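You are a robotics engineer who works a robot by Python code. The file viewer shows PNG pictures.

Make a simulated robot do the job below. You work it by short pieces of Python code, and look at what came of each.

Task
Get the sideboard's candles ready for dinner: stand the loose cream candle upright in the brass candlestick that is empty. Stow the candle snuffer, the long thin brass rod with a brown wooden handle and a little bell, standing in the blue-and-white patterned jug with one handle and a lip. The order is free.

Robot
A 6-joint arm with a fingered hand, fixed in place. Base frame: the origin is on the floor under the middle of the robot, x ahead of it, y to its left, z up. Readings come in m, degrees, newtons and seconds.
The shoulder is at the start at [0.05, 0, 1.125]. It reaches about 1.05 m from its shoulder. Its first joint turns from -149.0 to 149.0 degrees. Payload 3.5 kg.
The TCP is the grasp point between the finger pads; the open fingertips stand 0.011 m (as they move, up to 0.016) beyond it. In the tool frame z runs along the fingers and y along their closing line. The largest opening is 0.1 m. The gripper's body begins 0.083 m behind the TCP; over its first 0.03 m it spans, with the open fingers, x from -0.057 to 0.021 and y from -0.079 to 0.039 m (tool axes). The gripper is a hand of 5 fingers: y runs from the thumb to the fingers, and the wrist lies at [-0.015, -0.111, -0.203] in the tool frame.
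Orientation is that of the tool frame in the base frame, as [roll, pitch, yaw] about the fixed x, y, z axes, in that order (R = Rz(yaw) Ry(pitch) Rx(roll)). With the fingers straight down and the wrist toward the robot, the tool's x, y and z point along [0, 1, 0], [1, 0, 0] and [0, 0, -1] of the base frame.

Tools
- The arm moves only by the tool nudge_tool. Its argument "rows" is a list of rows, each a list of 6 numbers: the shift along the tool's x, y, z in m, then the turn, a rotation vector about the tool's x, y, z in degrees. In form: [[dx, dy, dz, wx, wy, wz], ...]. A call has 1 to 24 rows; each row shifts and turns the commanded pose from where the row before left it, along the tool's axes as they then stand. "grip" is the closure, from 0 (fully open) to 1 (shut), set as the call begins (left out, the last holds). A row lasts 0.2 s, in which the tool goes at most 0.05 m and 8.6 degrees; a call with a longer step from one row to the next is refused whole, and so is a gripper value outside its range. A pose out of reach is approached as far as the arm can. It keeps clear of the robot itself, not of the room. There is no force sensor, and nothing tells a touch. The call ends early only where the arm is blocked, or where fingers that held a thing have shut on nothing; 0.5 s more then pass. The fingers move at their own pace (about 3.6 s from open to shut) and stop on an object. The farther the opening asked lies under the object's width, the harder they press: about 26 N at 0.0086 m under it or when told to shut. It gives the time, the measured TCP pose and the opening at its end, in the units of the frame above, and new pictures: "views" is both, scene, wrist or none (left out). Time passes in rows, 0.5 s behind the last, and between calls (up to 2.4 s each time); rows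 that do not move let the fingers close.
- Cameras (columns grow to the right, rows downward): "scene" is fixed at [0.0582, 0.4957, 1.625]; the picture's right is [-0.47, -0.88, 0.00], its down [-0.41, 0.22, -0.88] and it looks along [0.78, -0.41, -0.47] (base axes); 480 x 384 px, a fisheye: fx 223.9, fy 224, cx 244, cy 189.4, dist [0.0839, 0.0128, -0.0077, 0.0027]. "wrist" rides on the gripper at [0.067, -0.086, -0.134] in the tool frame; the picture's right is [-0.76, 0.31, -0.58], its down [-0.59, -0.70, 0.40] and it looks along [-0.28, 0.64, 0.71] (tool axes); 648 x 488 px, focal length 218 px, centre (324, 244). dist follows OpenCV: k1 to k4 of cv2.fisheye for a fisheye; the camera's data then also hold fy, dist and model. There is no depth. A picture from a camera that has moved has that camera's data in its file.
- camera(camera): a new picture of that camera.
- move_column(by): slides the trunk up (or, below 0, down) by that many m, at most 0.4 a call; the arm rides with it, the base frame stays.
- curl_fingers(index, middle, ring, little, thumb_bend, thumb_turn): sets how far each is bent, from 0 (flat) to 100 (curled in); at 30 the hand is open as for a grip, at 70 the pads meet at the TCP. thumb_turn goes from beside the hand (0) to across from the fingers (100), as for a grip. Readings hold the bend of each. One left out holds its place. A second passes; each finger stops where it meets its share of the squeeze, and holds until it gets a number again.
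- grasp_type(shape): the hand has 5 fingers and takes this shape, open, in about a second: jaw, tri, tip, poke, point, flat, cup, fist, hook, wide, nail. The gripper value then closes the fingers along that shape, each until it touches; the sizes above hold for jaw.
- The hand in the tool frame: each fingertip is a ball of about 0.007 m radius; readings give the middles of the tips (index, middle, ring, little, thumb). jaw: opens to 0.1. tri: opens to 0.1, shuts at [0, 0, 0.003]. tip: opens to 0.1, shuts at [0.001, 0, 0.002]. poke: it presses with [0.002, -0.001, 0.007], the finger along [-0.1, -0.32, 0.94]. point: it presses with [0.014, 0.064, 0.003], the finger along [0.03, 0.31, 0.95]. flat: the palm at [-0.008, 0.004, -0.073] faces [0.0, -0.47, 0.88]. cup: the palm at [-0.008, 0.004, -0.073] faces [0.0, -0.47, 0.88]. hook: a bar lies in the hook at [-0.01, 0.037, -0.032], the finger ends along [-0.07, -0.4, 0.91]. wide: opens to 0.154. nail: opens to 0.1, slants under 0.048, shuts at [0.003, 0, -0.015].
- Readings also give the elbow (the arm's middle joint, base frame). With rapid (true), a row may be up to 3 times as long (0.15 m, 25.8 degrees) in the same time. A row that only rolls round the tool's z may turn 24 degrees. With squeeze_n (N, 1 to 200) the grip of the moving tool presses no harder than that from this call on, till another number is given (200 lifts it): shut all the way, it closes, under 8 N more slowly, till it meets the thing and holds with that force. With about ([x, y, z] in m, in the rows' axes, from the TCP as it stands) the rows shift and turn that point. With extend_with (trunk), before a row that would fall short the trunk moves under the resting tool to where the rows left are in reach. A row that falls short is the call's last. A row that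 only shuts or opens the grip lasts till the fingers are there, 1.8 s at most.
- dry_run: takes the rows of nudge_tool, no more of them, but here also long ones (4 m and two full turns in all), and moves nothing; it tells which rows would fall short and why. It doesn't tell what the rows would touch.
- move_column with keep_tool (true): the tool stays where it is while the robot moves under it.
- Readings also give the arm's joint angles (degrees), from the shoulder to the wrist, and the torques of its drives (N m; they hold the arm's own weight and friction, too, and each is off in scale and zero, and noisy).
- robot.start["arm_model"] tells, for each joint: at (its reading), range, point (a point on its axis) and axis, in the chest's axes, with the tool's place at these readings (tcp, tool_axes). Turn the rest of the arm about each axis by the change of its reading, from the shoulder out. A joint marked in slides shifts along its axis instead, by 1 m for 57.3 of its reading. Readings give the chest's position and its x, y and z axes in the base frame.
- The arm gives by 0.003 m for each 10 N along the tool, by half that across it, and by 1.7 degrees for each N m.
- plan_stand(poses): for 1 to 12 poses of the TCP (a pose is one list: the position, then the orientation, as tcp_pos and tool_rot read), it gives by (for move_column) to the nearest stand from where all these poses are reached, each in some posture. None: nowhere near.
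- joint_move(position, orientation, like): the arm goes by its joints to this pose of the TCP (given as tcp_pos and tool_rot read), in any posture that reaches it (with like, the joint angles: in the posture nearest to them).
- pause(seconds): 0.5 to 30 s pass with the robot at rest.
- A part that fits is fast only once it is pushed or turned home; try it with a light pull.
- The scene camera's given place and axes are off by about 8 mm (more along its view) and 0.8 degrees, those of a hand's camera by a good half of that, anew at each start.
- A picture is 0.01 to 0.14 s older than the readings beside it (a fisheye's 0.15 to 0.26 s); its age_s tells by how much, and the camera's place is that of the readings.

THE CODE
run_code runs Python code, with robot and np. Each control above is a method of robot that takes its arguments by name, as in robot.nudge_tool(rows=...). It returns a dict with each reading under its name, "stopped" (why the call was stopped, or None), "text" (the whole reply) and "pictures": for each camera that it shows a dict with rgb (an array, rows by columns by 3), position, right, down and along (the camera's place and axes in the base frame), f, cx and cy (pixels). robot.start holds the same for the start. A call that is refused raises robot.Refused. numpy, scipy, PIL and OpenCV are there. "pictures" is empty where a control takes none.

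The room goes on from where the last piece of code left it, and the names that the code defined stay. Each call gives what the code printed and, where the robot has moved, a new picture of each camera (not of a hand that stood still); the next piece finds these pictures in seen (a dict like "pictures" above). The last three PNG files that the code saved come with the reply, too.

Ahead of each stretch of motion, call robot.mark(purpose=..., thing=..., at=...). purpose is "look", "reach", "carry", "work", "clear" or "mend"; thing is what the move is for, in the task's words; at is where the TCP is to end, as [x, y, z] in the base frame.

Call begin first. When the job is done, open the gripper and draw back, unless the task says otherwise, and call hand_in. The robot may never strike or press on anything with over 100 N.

Request:
begin()

```text
The code runs in /workdir/runs/start0.
t: 0.0
tcp_pos: [0.6161, 0.0491, 1.2002]
tool_rot: [-180.0, -0.1, 90.0]
opening: 0.1001
shape: jaw
bend: [30.0, 30.0, 30.0, 30.0, 30.0, 98.0]
fingertips: [[0.0065, 0.0552, 0.0005], [-0.0109, 0.0577, 0.0035], [-0.0279, 0.0566, -0.0006], [-0.0432, 0.0532, -0.0209], [0.0, -0.0587, 0.0039]]
joint angles: [-4.2, 121.4, 0.0, 3.2, -2.5, -84.4, 3.6]
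joint torques: [0.57, 12.85, -0.9, 15.17, 0.06, 0.98, 0.03]
elbow: [0.4201, 0.0267, 1.351]
trunk travel left (down, up): [-0.62, 0.09]
chest position: [-0.0008, -0.0007, 1.1235]
chest axes: [[1.0, 0.0, 0.0008], [0.0, 1.0, -0.0007], [-0.0008, 0.0007, 1.0]]
at 0 s; pictures: scene, wrist
```

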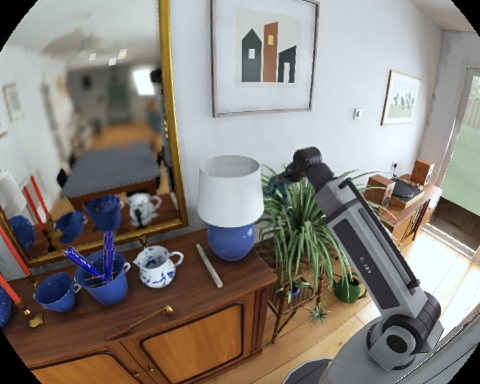

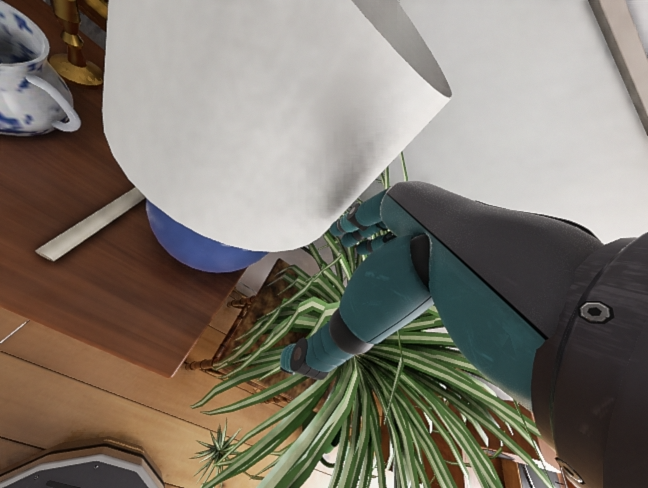

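```python
import numpy as np, cv2
from PIL import Image
s=robot.start
print(s.keys())
print(s['arm_model'])
for k,p in s['pictures'].items():
    print(k,{a:b for a,b in p.items() if a!='rgb'})
sc=s['pictures']['scene']; wr=s['pictures']['wrist']
Image.fromarray(sc['rgb']).resize((1440,1152),Image.LANCZOS).save('scene0.png')
Image.fromarray(sc['rgb'][170:384,0:290]).resize((290*5,214*5),Image.BICUBIC).save('scene0c.png')
Image.fromarray(wr['rgb']).resize((1296,976),Image.LANCZOS).save('wrist0.png')
```

```text
dict_keys(['stopped', 'text', 't', 'tcp_pos', 'tool_rot', 'opening', 'shape', 'bend', 'fingertips', 'joint angles', 'joint torques', 'elbow', 'trunk travel left (down, up)', 'chest position', 'chest axes', 'pictures', 'arm_model'])
{'at': [-4.19, 121.35, 0.0, 3.15, -2.53, -84.43, 3.59], 'range': [[-147.0, 147.0], [38.0, 138.0], [0.0, 0.0], [0.0, 19.0], [-164.0, 164.0], [-115.0, 115.0], [-172.0, 172.0]], 'point': [[0.0508, -0.0007, -0.1297], [0.0509, -0.0008, 0.0003], [0.3577, 0.0215, 0.1873], [0.4216, 0.0261, 0.2263], [0.4216, 0.0261, 0.2263], [0.5068, 0.0323, 0.2783], [0.5459, 0.0324, 0.2263]], 'axis': [[-0.0008, 0.0007, -1.0], [0.0731, -0.9973, -0.0008], [0.0, 0.0, 0.0], [0.8521, 0.062, 0.5197], [0.8521, 0.062, 0.5197], [0.0502, -0.9981, 0.0369], [0.6011, 0.0007, -0.7991]], 'slides': [False, False, False, True, False, False, False], 'tcp': [0.6178, 0.0475, 0.0753], 'tool_axes': [[-0.0001, 1.0, 0.0008], [1.0, 0.0001, -0.0008], [-0.0008, 0.0008, -1.0]]}
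scene {'position': array([0.0582, 0.4957, 1.625 ]), 'right': array([-0.4666, -0.8845,  0.    ]), 'down': array([-0.4138,  0.2183, -0.8838]), 'along': array([ 0.7817, -0.4124, -0.4679]), 'f': 223.9, 'cx': 244.0, 'cy': 189.4, 'fy': 224.0, 'dist': array([ 0.0839,  0.0128, -0.0077,  0.0027]), 'model': 'fisheye', 'age_s': 0.218}
wrist {'position': array([0.5299, 0.1166, 1.3347]), 'right': array([ 0.3062, -0.7563,  0.578 ]), 'down': array([-0.7027, -0.5893, -0.3987]), 'along': array([ 0.6422, -0.2841, -0.712 ]), 'f': 218.3, 'cx': 324.0, 'cy': 244.0, 'age_s': 0.086}
at 0 s; pictures: scene0.png, scene0c.png, wrist0.png
```

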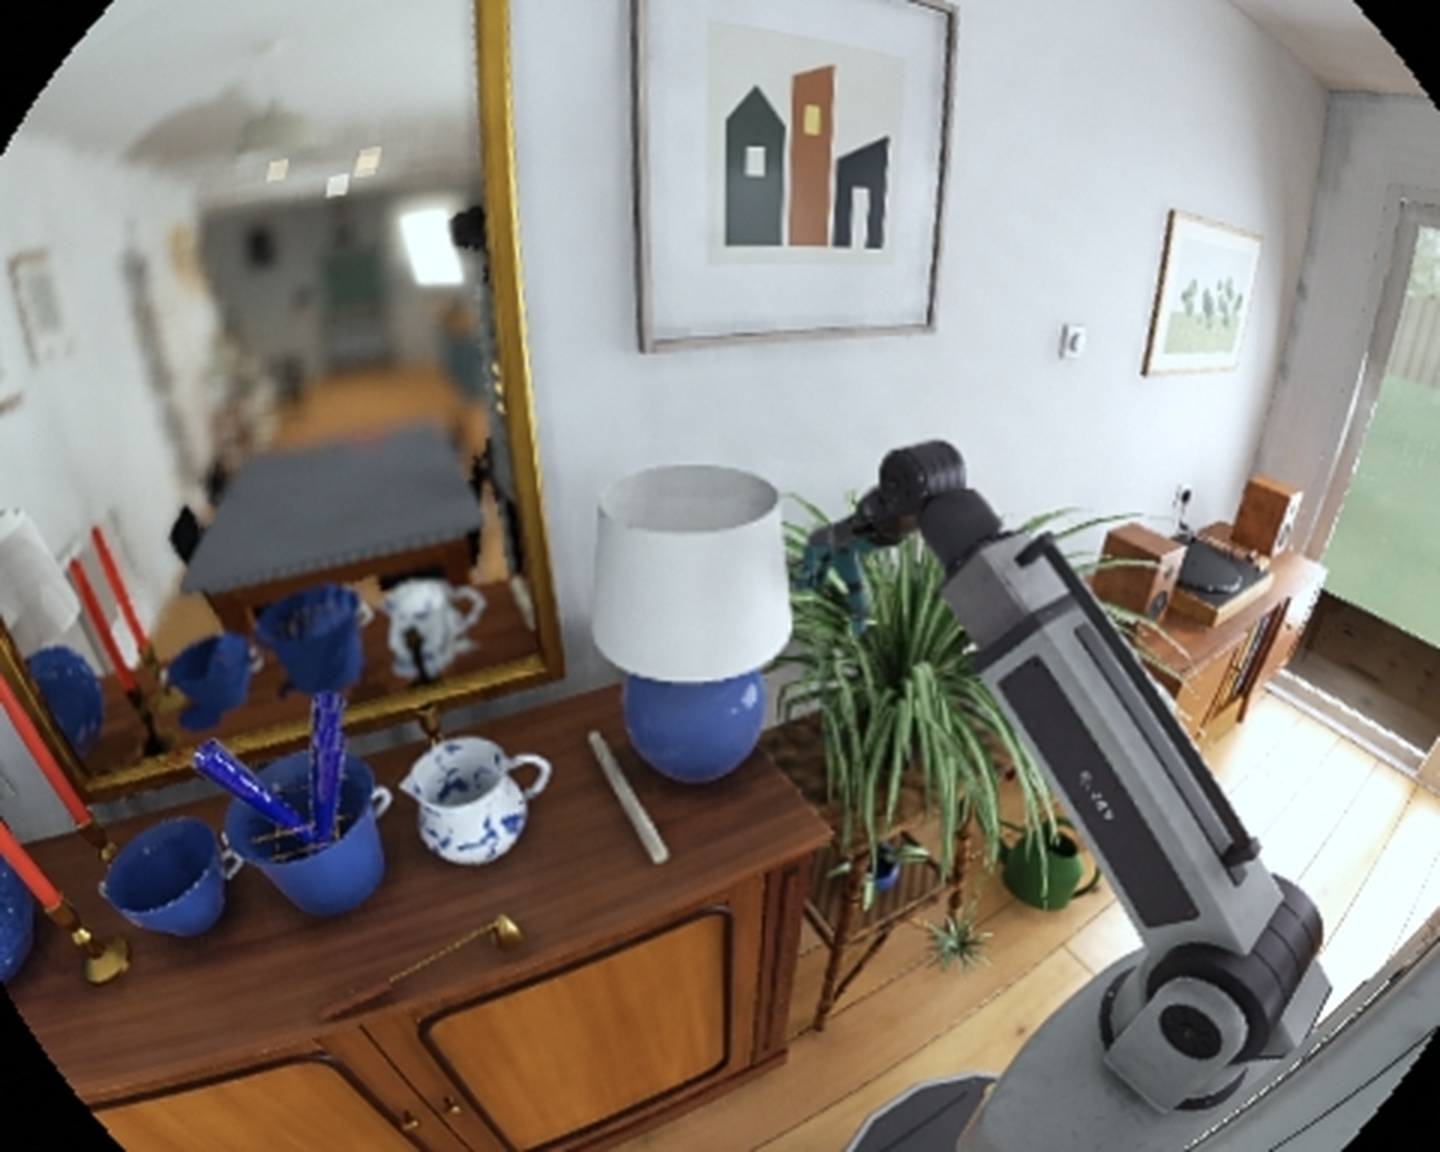

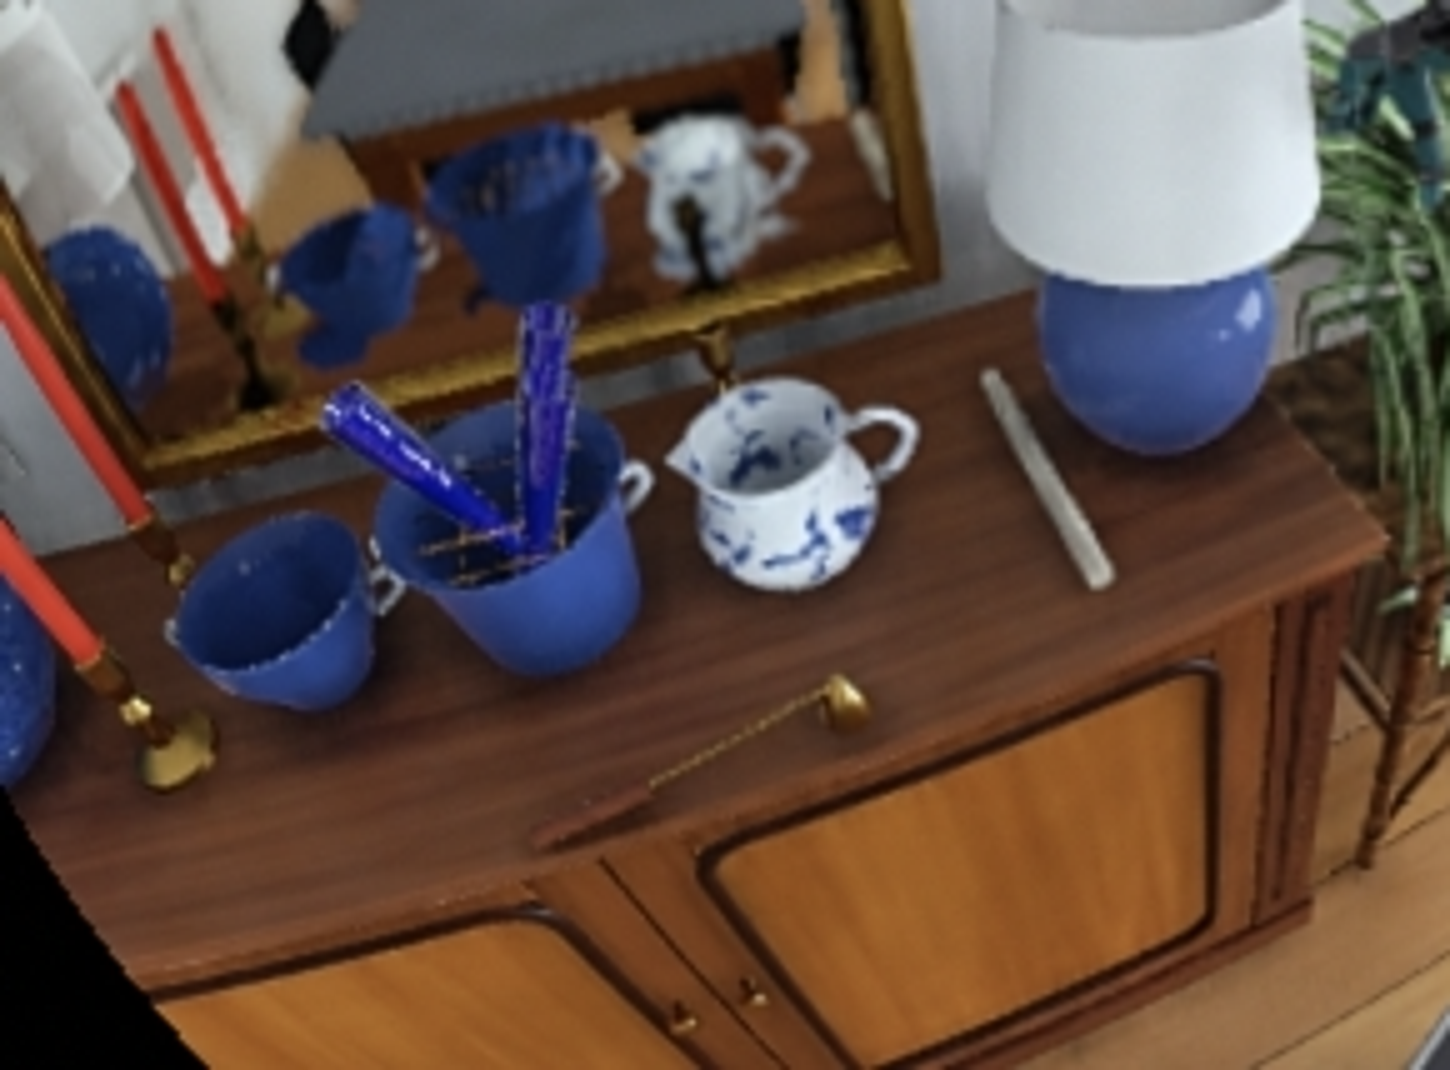

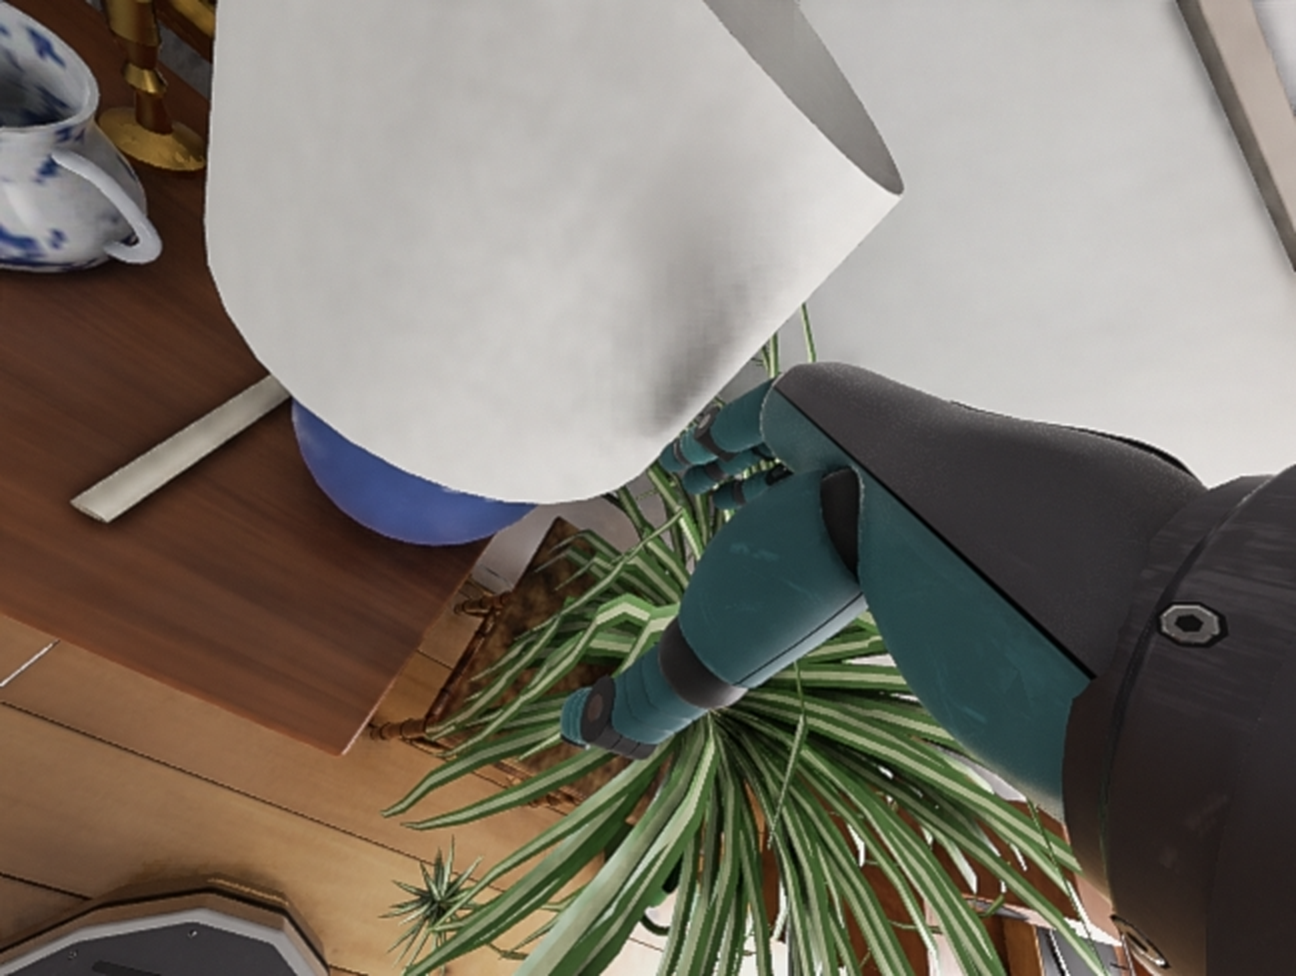

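```python
from scipy.spatial.transform import Rotation as Rot
def camR(p): return np.array([p['right'],p['down'],p['along']]).T
def ray(p,u,v):
    if p.get('model')=='fisheye':
        K=np.array([[p['f'],0,p['cx']],[0,p['fy'],p['cy']],[0,0,1.]])
        x=(u-p['cx'])/p['f'];y=(v-p['cy'])/p['fy']; td=np.hypot(x,y); t=td;k=p['dist']
        for i in range(30):
            t=td/(1+k[0]*t**2+k[1]*t**4+k[2]*t**6+k[3]*t**8)
        d=np.array([np.sin(t)*x/td,np.sin(t)*y/td,np.cos(t)])
    else:
        d=np.array([(u-p['cx'])/p['f'],(v-p['cy'])/p['f'],1.])
    d=camR(p)@d
    return np.array(p['position']),d/np.linalg.norm(d)
def proj(p,P):
    P=np.atleast_2d(P); c=(P-np.array(p['position']))@camR(p)
    if p.get('model')=='fisheye':
        r=np.hypot(c[:,0],c[:,1]); t=np.arctan2(r,c[:,2]);k=p['dist']
        td=t*(1+k[0]*t**2+k[1]*t**4+k[2]*t**6+k[3]*t**8)
        return np.stack([p['cx']+p['f']*td*c[:,0]/r,p['cy']+p['fy']*td*c[:,1]/r],1)
    return np.stack([p['cx']+p['f']*c[:,0]/c[:,2],p['cy']+p['f']*c[:,1]/c[:,2]],1)
def tri(*rays):
    A=np.zeros((3,3));b=np.zeros(3)
    for o,d in rays:
        M=np.eye(3)-np.outer(d,d);A+=M;b+=M@o
    P=np.linalg.solve(A,b)
    return P,[round(float(np.linalg.norm(np.cross(P-o,d))),4) for o,d in rays]
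def onz(p,u,v,z):
    o,d=ray(p,u,v); return o+d*(z-o[2])/d[2]
np.set_printoptions(precision=4,suppress=True)
def S(x,y): return (x/5-0.5+0.0, y/5+170-0.5)
def W(x,y): return (x/2-0.5,y/2-0.5)
print('corner',tri(ray(sc,*S(1388,541)),ray(wr,*W(343,754))))
print('candle near end',tri(ray(sc,*S(1101,580)),ray(wr,*W(90,510))))
print('handle',tri(ray(sc,*S(912,432)),ray(wr,*W(140,225))))
def crop(p,x0,y0,x1,y1,k,name,grid=10):
    im=Image.fromarray(p['rgb'][y0:y1,x0:x1]).resize(((x1-x0)*k,(y1-y0)*k),Image.BICUBIC)
    a=np.array(im)
    if grid:
        for x in range((x0//grid+1)*grid,x1,grid):
            X=int((x-x0+0.5)*k); cv2.line(a,(X,0),(X,8),(255,255,0),1); cv2.putText(a,str(x),(X-12,20),0,0.4,(255,255,0),1)
        for y in range((y0//grid+1)*grid,y1,grid):
            Y=int((y-y0+0.5)*k); cv2.line(a,(0,Y),(8,Y),(255,255,0),1); cv2.putText(a,str(y),(10,Y+4),0,0.4,(255,255,0),1)
    Image.fromarray(a).save(name); return a
crop(sc,120,185,240,300,10,'a.png');crop(sc,95,290,190,350,14,'b.png');crop(wr,0,0,170,280,5,'c.png',20);
```

```text
corner (array([0.5333, 0.084 , 0.8867]), [0.0052, 0.0052])
candle near end (array([0.5975, 0.3147, 0.8983]), [0.0045, 0.0045])
handle (array([0.7535, 0.4176, 0.9724]), [0.001, 0.001])
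at 0 s; pictures: a.png, b.png, c.png
```

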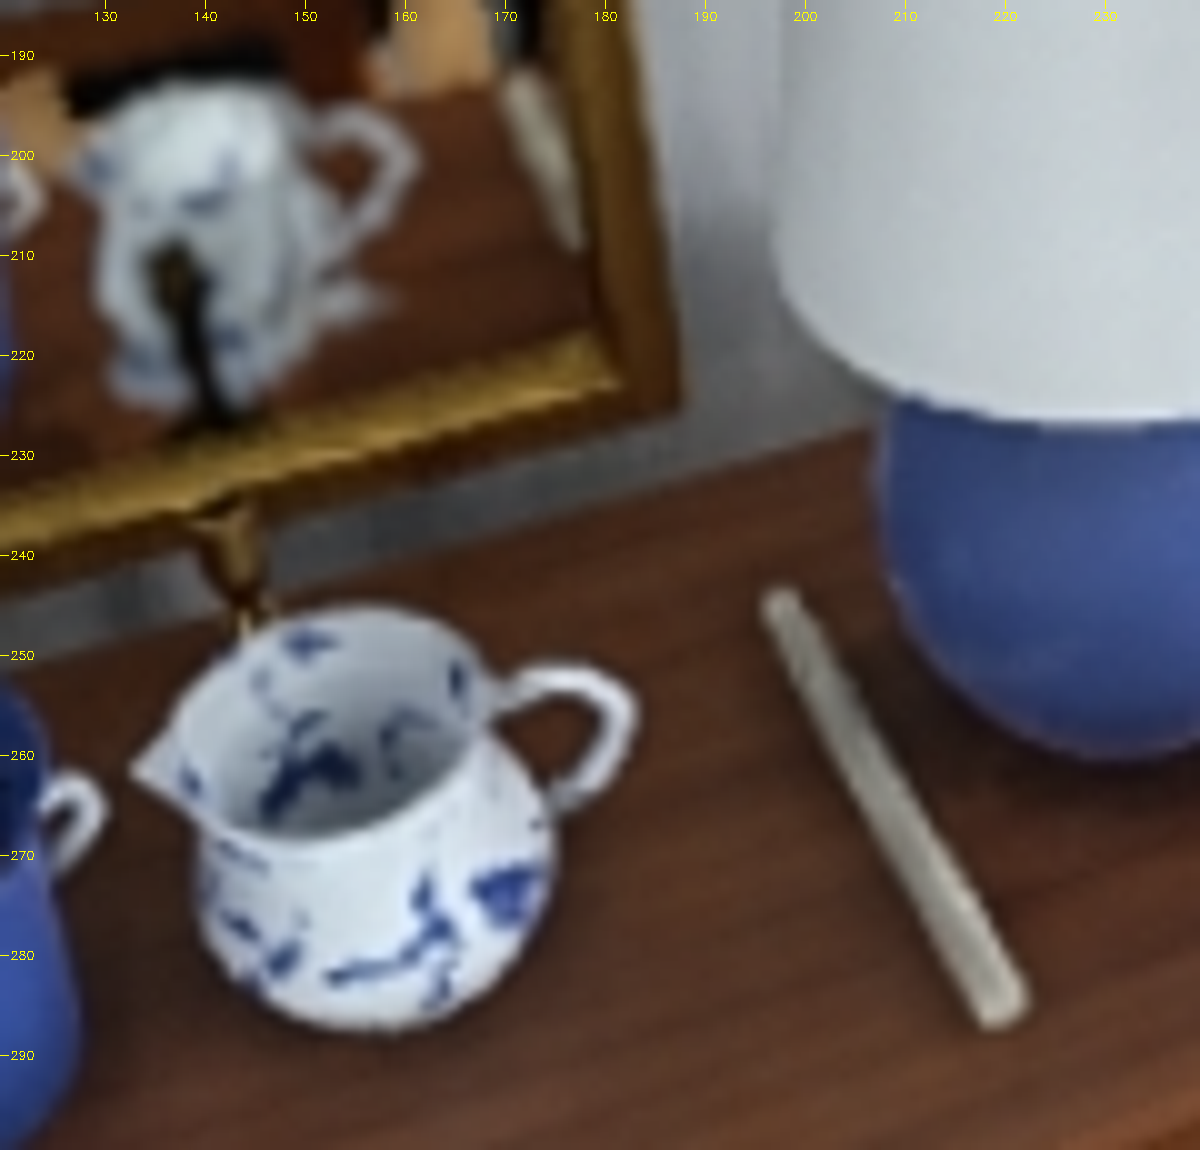

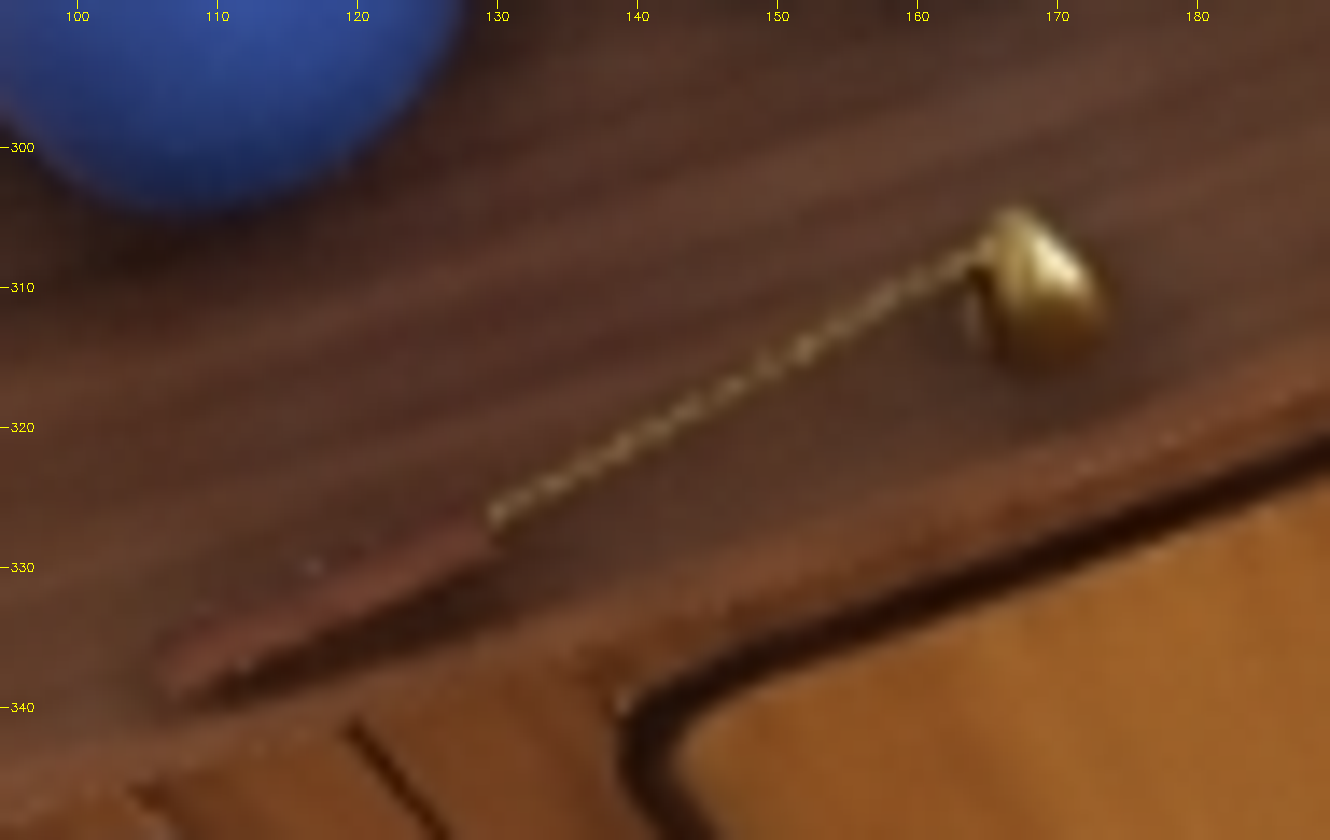

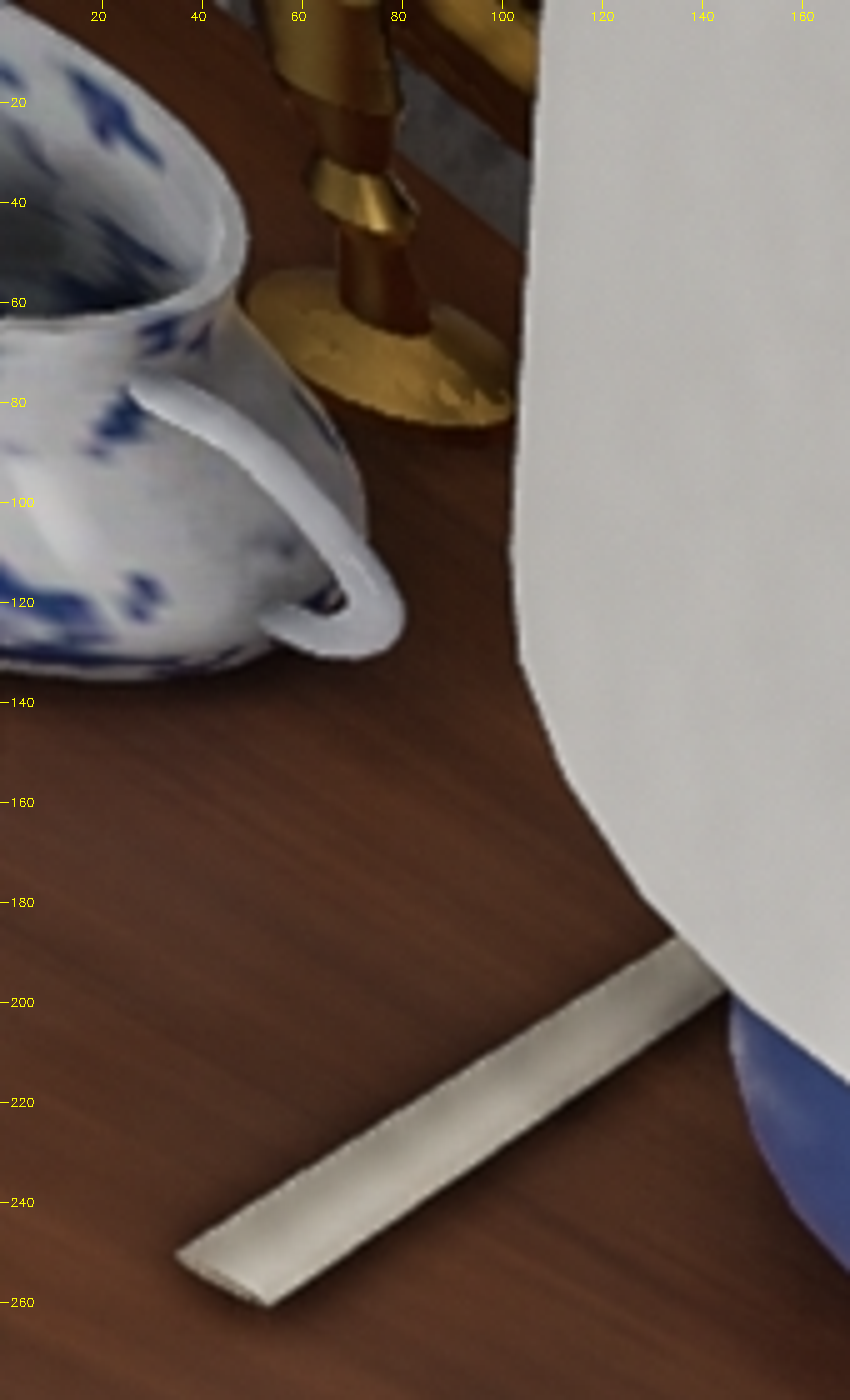

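```python
zt=0.888
# average several scene frames for lower noise
fr=[robot.camera(camera='scene')['pictures']['scene'] for i in range(6)]
sc0=dict(sc); sc0['rgb']=np.mean([f['rgb'] for f in fr]+[sc['rgb']],0).astype(np.uint8)
wr0=wr
for n,(u,v,z) in dict(c_near=(219.5,285,zt+.011),c_far=(197.3,244.5,zt+.011),h_end=(106.5,338,zt+.007),h_rod=(129.5,327,zt+.01),rod_end=(165.5,307,zt+.025),bell=(169,312,zt+.015),
   jugrim=(152.5,257,1.01),stick_top=(141.8,235.5,0.99),back1=(205,227.5,zt),back2=(125,250,zt),front1=(277,278,zt),front2=(120,340,zt)).items():
    print(n,onz(sc,u,v,z))
print('stick base',onz(wr,77,68,zt+0.008))
print('knob',tri(ray(sc,145.3,246.5),ray(wr,71.5,39)))
def topview(p,z,x0=0.45,x1=1.05,y0=0.0,y1=1.1,k=1200):
    xs=np.arange(x1,x0,-1/k);ys=np.arange(y1,y0,-1/k)
    X,Y=np.meshgrid(xs,ys,indexing='ij');P=np.stack([X.ravel(),Y.ravel(),np.full(X.size,z)],1)
    uv=proj(p,P).astype(np.float32)
    c=(P-p['position'])@np.array(p['along']); uv[c<=0]=-10
    a=cv2.remap(p['rgb'],uv[:,0].reshape(X.shape),uv[:,1].reshape(X.shape),cv2.INTER_CUBIC)
    for x in np.arange(np.ceil(x0*10)/10,x1,0.1):
        r=int((x1-x)*k);cv2.line(a,(0,r),(a.shape[1],r),(0,255,0),1);cv2.putText(a,'%.1f'%x,(0,r),0,.5,(255,255,0))
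    for y in np.arange(np.ceil(y0*10)/10,y1,0.1):
        c=int((y1-y)*k);cv2.line(a,(c,0),(c,a.shape[0]),(0,255,0),1);cv2.putText(a,'%.1f'%y,(c,12),0,.5,(255,255,0))
    return a
Image.fromarray(topview(sc0,zt)).save('a.png');Image.fromarray(topview(wr,zt)).save('b.png')
crop(sc0,185,140,300,290,8,'c.png');
```

```text
c_near [0.604  0.3169 0.899 ]
c_far [0.8746 0.3193 0.899 ]
h_end [0.5411 0.7696 0.895 ]
h_rod [0.5564 0.6818 0.898 ]
rod_end [0.5813 0.5385 0.913 ]
bell [0.5627 0.5321 0.903 ]
jugrim [0.7541 0.5319 1.01  ]
stick_top [0.9389 0.5591 0.99  ]
back1 [0.9998 0.2364 0.888 ]
back2 [0.9978 0.6654 0.888 ]
front1 [0.5342 0.0904 0.888 ]
front2 [0.523  0.7245 0.888 ]
stick base [0.8921 0.5562 0.896 ]
knob (array([0.8952, 0.5553, 0.9526]), [0.004, 0.004])
at 0 s; pictures: a.png, b.png, c.png
```

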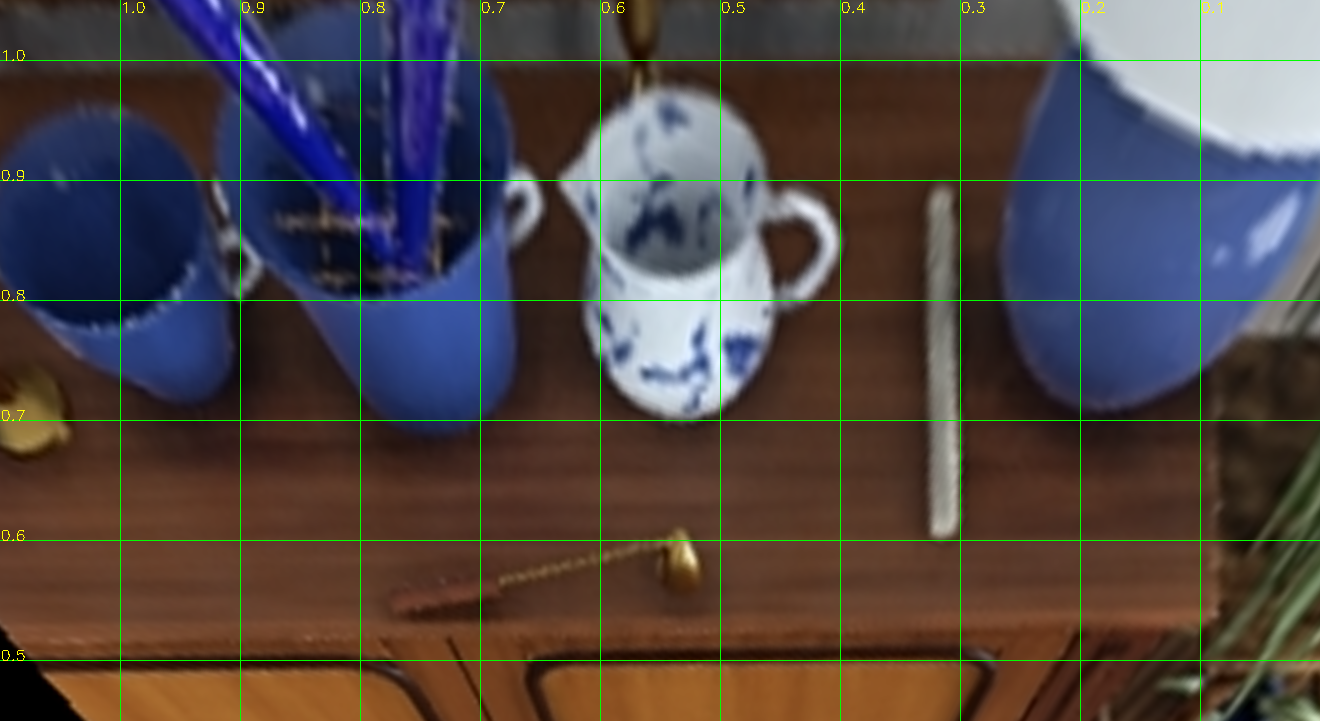

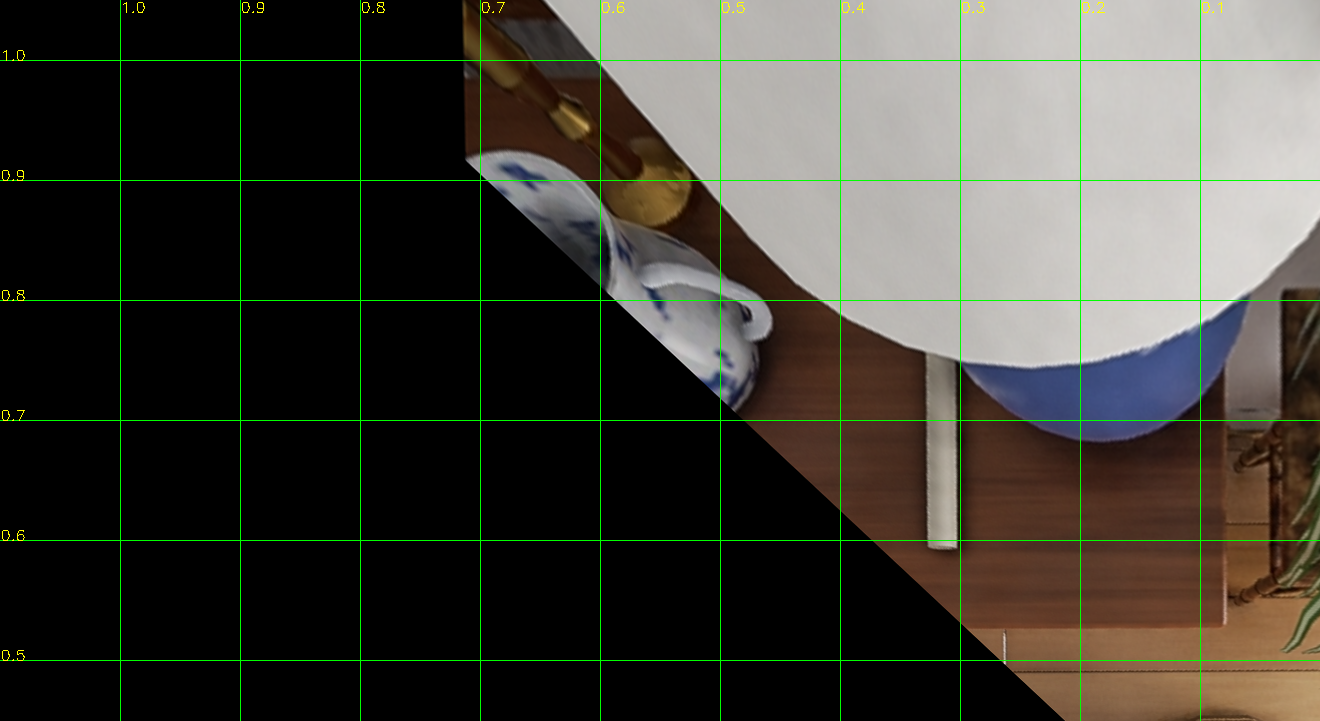

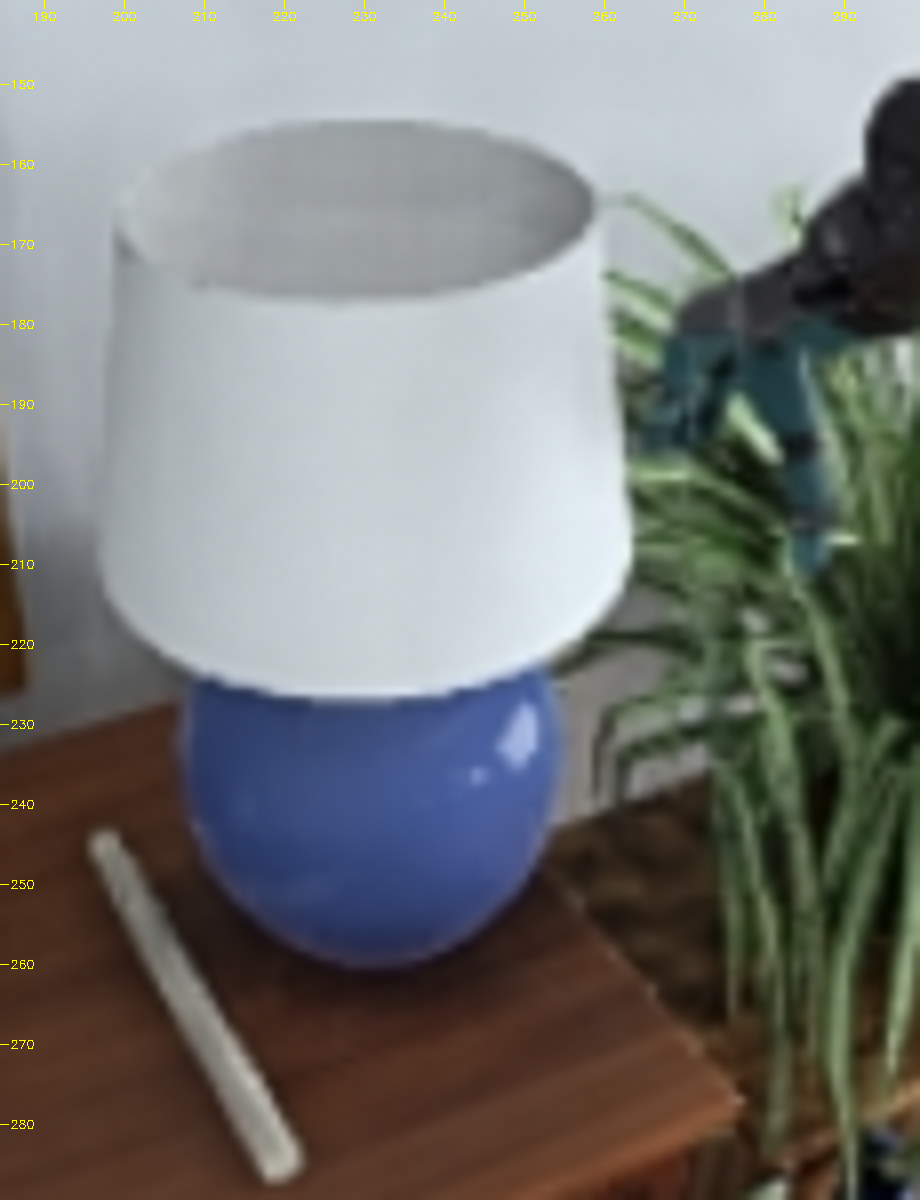

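```python
from scipy.optimize import least_squares
top_s=[(199,167),(205,158.5),(217,155.2),(230,154.3),(245,156),(255,160),(259.3,165),(254,172),(242,176),(228,177),(212,175.3),(203,172)]
bot_s=[(197,212),(201,218),(208,223.5),(220,226.5),(232,227),(245,225),(253,222),(260,217),(263.3,210)]
top_w=[W(903,190),W(880,130),W(850,75),W(800,5),W(705,0),W(770,80),W(840,155),W(885,190)]
bot_w=[W(210,270),W(255,355),W(320,425),W(400,470),W(480,497),W(550,503),W(610,492)]
def res(x):
    r=[]
    for p,pts,z,R in((sc,top_s,x[2],x[3]),(wr,top_w,x[2],x[3]),(sc,bot_s,x[4],x[5]),(wr,bot_w,x[4],x[5])):
        for u,v in pts:
            P=onz(p,u,v,z); r.append(np.hypot(P[0]-x[0],P[1]-x[1])-R)
    return r
f=least_squares(res,[.76,.19,1.3,.1,1.12,.13],loss='soft_l1',f_scale=.005);print(f.x,np.abs(f.fun).max())
lamp=f.x
am=s['arm_model']
def fk(q,chest=None,links=False):
    if chest is None: chest=np.array(s['chest position'])
    CA=np.array(s['chest axes']).T
    R=np.eye(3);t=np.zeros(3);pts=[]
    for i in range(7):
        ax=np.array(am['axis'][i]);pt=np.array(am['point'][i]);d=q[i]-am['at'][i]
        if am['slides'][i]:
            t=t+R@(ax*d/57.3)
        elif np.linalg.norm(ax)>0:
            Ri=Rot.from_rotvec(ax*np.radians(d)).as_matrix()
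            t=t+R@(pt-Ri@pt);R=R@Ri
        pts.append(chest+CA@(R@pt+t))
    P=chest+CA@(R@np.array(am['tcp'])+t);Rt=CA@R@np.array(am['tool_axes']).T
    return (P,Rt,pts) if links else (P,Rt)
print(fk(s['joint angles'],links=True))
```

```text
[0.7725 0.1776 1.3183 0.117  1.1367 0.1444] 0.01600332797258404
(array([0.6177, 0.0471, 1.2003]), array([[-0.0004,  1.    ,  0.0014],
       [ 1.    ,  0.0004,  0.0007],
       [ 0.0007,  0.0014, -1.    ]]), [array([ 0.0501, -0.0015,  0.9938]), array([ 0.0501, -0.0015,  1.1238]), array([0.3566, 0.021 , 1.3113]), array([0.4212, 0.0257, 1.3509]), array([0.4212, 0.0257, 1.3509]), array([0.5063, 0.0319, 1.403 ]), array([0.5455, 0.032 , 1.3511])])
at 0 s; pictures: none, as the robot has not moved
```

```python
from scipy.interpolate import CubicSpline, PchipInterpolator
from scipy.spatial.transform import RotationSpline
# lamp base ellipsoid
bs=[(208.3,225),(207,232),(207.7,241),(211.5,250),(219,257),(231,260.5),(242,257.5),(250,249),(254.3,239),(255,231),(253,223)]
bw=[W(292,402),W(296,440),W(318,485),W(360,525),W(410,543),W(450,545),W(500,530),W(532,508)]
def ell_res(x,obs):
    r=[]
    for p,pts in obs:
        for u,v in pts:
            o,d=ray(p,u,v);Sx=np.array([1,1,x[3]/x[4]]);o2=(o-x[:3])*Sx;d2=d*Sx;d2/=np.linalg.norm(d2)
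            r.append(np.linalg.norm(np.cross(o2,d2))-x[3])
    return r
f=least_squares(ell_res,[.77,.18,.99,.1,.11],args=([(sc,bs),(wr,bw)],));print(f.x,np.abs(f.fun).max());lb=f.x
def Rrpy(r): return Rot.from_euler('xyz',r,degrees=True).as_matrix()
def rpy(R): return Rot.from_matrix(R).as_euler('xyz',degrees=True)
def pose(r): return np.array(r['tcp_pos']),Rrpy(r['tool_rot'])
def path(wps,vmax=0.04,wmax=7.0,n=None,ease=True):
    Ps=np.array([w[0] for w in wps]);Rs=Rot.from_matrix([w[1] for w in wps])
    seg=[max(np.linalg.norm(Ps[i+1]-Ps[i])/vmax,np.degrees((Rs[i].inv()*Rs[i+1]).magnitude())/wmax,1e-3) for i in range(len(Ps)-1)]
    t=np.r_[0,np.cumsum(seg)]
    cs=PchipInterpolator(t,Ps);rs=RotationSpline(t,Rs)
    if n is None: n=int(np.ceil(t[-1]))+(2 if ease else 0)
    w=np.ones(n)
    if ease and n>=4: w[0]=w[-1]=.35;w[1]=w[-2]=.75
    u=np.r_[0,np.cumsum(w)]/w.sum()*t[-1];u[-1]=t[-1]
    return [(cs(a),rs(a).as_matrix()) for a in u]
def rows_of(ps):
    return [list(map(float,np.r_[a[1].T@(b[0]-a[0]),np.degrees(Rot.from_matrix(a[1].T@b[1]).as_rotvec())])) for a,b in zip(ps[:-1],ps[1:])]
idx=[0,1,3,4,5,6]
def ik(P,R,q0,chest=None):
    def r(x):
        q=np.zeros(7);q[idx]=x;p,Rr=fk(q,chest)
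        return np.r_[p-P,0.3*Rot.from_matrix(Rr@R.T).as_rotvec()]
    f=least_squares(r,np.array(q0)[idx]);q=np.zeros(7);q[idx]=f.x;return q
cur=pose(s)
D=lambda yaw:Rrpy([180,0,yaw])
wps=[cur,(np.array([.555,.08,1.21]),D(87)),(np.array([.53,.19,1.2]),D(78)),(np.array([.56,.35,1.13]),D(60))]
ps=path(wps);q=s['joint angles']
for P,R in ps:
    q=ik(P,R,q);print(P,q.round(1))
def wcam(P,R):
    P0,R0=pose(s);c=dict(wr0);c['position']=P+R@R0.T@(wr0['position']-P0)
    for k in('right','down','along'):c[k]=R@R0.T@wr0[k]
    return c
pts=np.array([[.893,.556,1.02],[.754,.532,1.01],[.6,.316,.9],[.875,.318,.9],[.57,.535,.9],[.55,.72,.9]])
print(proj(wcam(*ps[-1]),pts))
print(robot.dry_run(rows=rows_of(ps))['text'])
for P,R in path([ps[-1],(np.array([.62,.335,1.03]),D(20)),(np.array([.68,.32,.9]),D(0))]):
    q=ik(P,R,q);print(P,q.round(1))
```

```text
[0.7714 0.1821 0.9818 0.11   0.1125] 0.008595290551455179
[0.6161 0.0491 1.2002] [ -4.4 121.5   0.    3.1  -2.6 -84.6   3.9]
[0.6007 0.0531 1.2032] [ -5.3 122.6   0.    2.5  -3.5 -85.8   5. ]
[0.5714 0.0656 1.2083] [ -7.7 124.8   0.    1.3  -5.7 -88.2   7.8]
[0.5503 0.0888 1.2098] [-12.  126.    0.    0.6  -9.4 -90.1  12.7]
[0.5384 0.1252 1.2074] [-18.3 125.9   0.    0.5 -14.7 -91.5  19.9]
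[0.5312 0.1676 1.203 ] [-25.2 124.7   0.    0.9 -20.3 -92.8  28.3]
[0.5302 0.2058 1.1971] [-30.7 122.8   0.    1.7 -25.  -94.1  36.1]
[0.5322 0.242  1.1869] [-35.3 120.3   0.    2.7 -28.8 -95.1  43.7]
[0.537  0.2776 1.1721] [-39.  117.3   0.    3.9 -31.8 -95.9  51.1]
[0.5455 0.3125 1.1536] [-41.9 114.    0.    5.2 -34.  -96.6  58.1]
[0.5547 0.3382 1.1378] [-43.5 111.5   0.    6.4 -35.2 -96.9  63.1]
[0.56 0.35 1.13] [-44.1 110.3   0.    7.1 -35.7 -97.   65.4]
[[ 106.8738   35.4446]
 [ 100.007   127.7647]
 [ 258.715   299.2409]
 [ 259.2233  173.7561]
 [  57.8746  324.3379]
 [-463.024   379.6094]]
every row is in reach
fingertips at the last pose, as now bent (base frame): [[0.611, 0.327, 1.129], [0.605, 0.311, 1.125], [0.596, 0.297, 1.129], [0.585, 0.286, 1.15], [0.51, 0.378, 1.126]]
[0.56 0.35 1.13] [-44.1 110.3   0.    7.1 -35.7 -97.   65.4]
[0.5622 0.3494 1.1278] [-44.1 109.9   0.    7.3 -36.2 -98.   67.3]
[0.5676 0.3481 1.1212] [-44.  109.    0.    7.8 -37.1 -99.9  71.5]
[0.5758 0.346  1.109 ] [ -43.6  107.4    0.     8.5  -38.  -102.3   77.3]
[0.5851 0.3437 1.0935] [ -43.   105.6    0.     9.3  -38.3 -104.4   83.1]
[0.5954 0.3411 1.0753] [ -42.2  103.6    0.    10.1  -38.3 -106.3   88.9]
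[0.6065 0.3384 1.055 ] [ -41.3  101.6    0.    10.8  -37.8 -107.9   94.5]
[0.6181 0.3355 1.0335] [ -40.3   99.5    0.    11.6  -37.  -109.2   99.9]
[0.6308 0.3323 1.0088] [ -39.2   97.2    0.    12.5  -35.9 -109.9  104.9]
[0.6453 0.3287 0.978 ] [ -37.9   94.6    0.    13.3  -34.6 -110.   109.9]
[0.6613 0.3247 0.9424] [ -36.6   91.7    0.    14.3  -33.1 -109.6  114.8]
[0.6739 0.3215 0.9138] [ -35.6   89.4    0.    15.2  -31.9 -109.1  118.5]
[0.68 0.32 0.9 ] [ -35.1   88.4    0.    15.6  -31.4 -108.9  120.2]
at 0 s; pictures: scene, wrist
```

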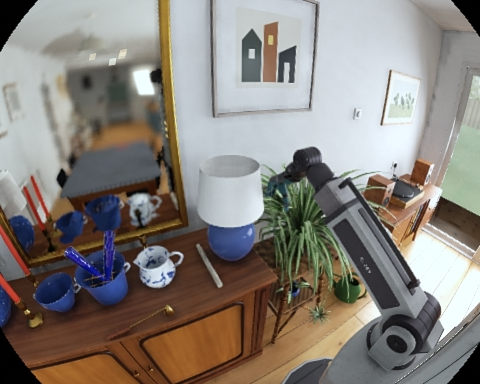

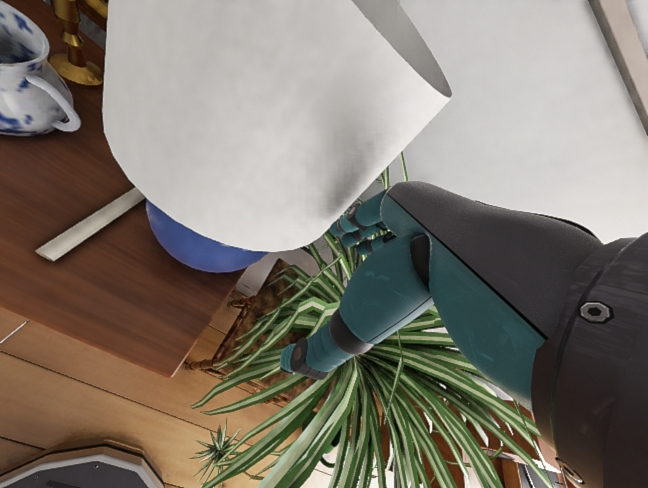

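```python
log=[('start',s,wr0,sc0)]
def go(wps,views='both',name='',vmax=.04,wmax=7.,n=None,ease=True,**kw):
    global cur,last
    ps=path([cur]+wps,vmax,wmax,n,ease)
    r=robot.nudge_tool(rows=rows_of(ps),views=views,**kw);last=r
    cur=ps[-1];P,R=pose(r)
    print('stopped',r['stopped'],'t',r['t'],'pos',P,'err',P-cur[0],'rot err',np.degrees(Rot.from_matrix(R@cur[1].T).as_rotvec()).round(2),'open',r['opening'])
    print('q',r['joint angles'],'tq',r['joint torques'],'chest',r['chest position']);print('bend',r['bend'],'tips',r['fingertips'])
    if views!='none': log.append((name,r,r['pictures'].get('wrist'),r['pictures'].get('scene')))
    return r
robot.mark(purpose='reach',thing='loose cream candle',at=[.56,.35,1.13])
r=go([(np.array([.555,.08,1.21]),D(87)),(np.array([.53,.19,1.2]),D(79)),(np.array([.56,.35,1.13]),D(64))],name='v1',grip=0.5)
def snap(cam='wrist',n=4):
    fr=[robot.camera(camera=cam)['pictures'][cam] for i in range(n)]
    p=dict(fr[-1]);p['rgb']=np.mean([f['rgb'] for f in fr],0).round().astype(np.uint8);return p
wr1=snap();sc1=snap('scene');r1=r
Image.fromarray(wr1['rgb']).resize((1296,976),Image.LANCZOS).save('a.png')
crop(sc1,120,140,340,330,6,'b.png');
```

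```text
stopped None t 3.5 pos [0.5608 0.3489 1.1289] err [ 0.0008 -0.0011 -0.0011] rot err [-0.13 -0.05 -0.1 ] open 0.0504
q [-43.4, 110.4, 0.0, 6.6, -34.5, -94.7, 61.6] tq [0.65, 14.93, -0.88, 10.15, -0.58, 0.59, -0.04] chest [-0.0009, 0.0016, 1.1243]
bend [50.0, 50.0, 50.0, 50.0, 50.0, 100.0] tips [[0.0054, 0.0319, 0.0044], [-0.0109, 0.0336, 0.0041], [-0.0268, 0.0326, 0.0007], [-0.0424, 0.0335, -0.013], [-0.0001, -0.0322, 0.003]]
at 4 s; pictures: scene, wrist, a.png, b.png
```

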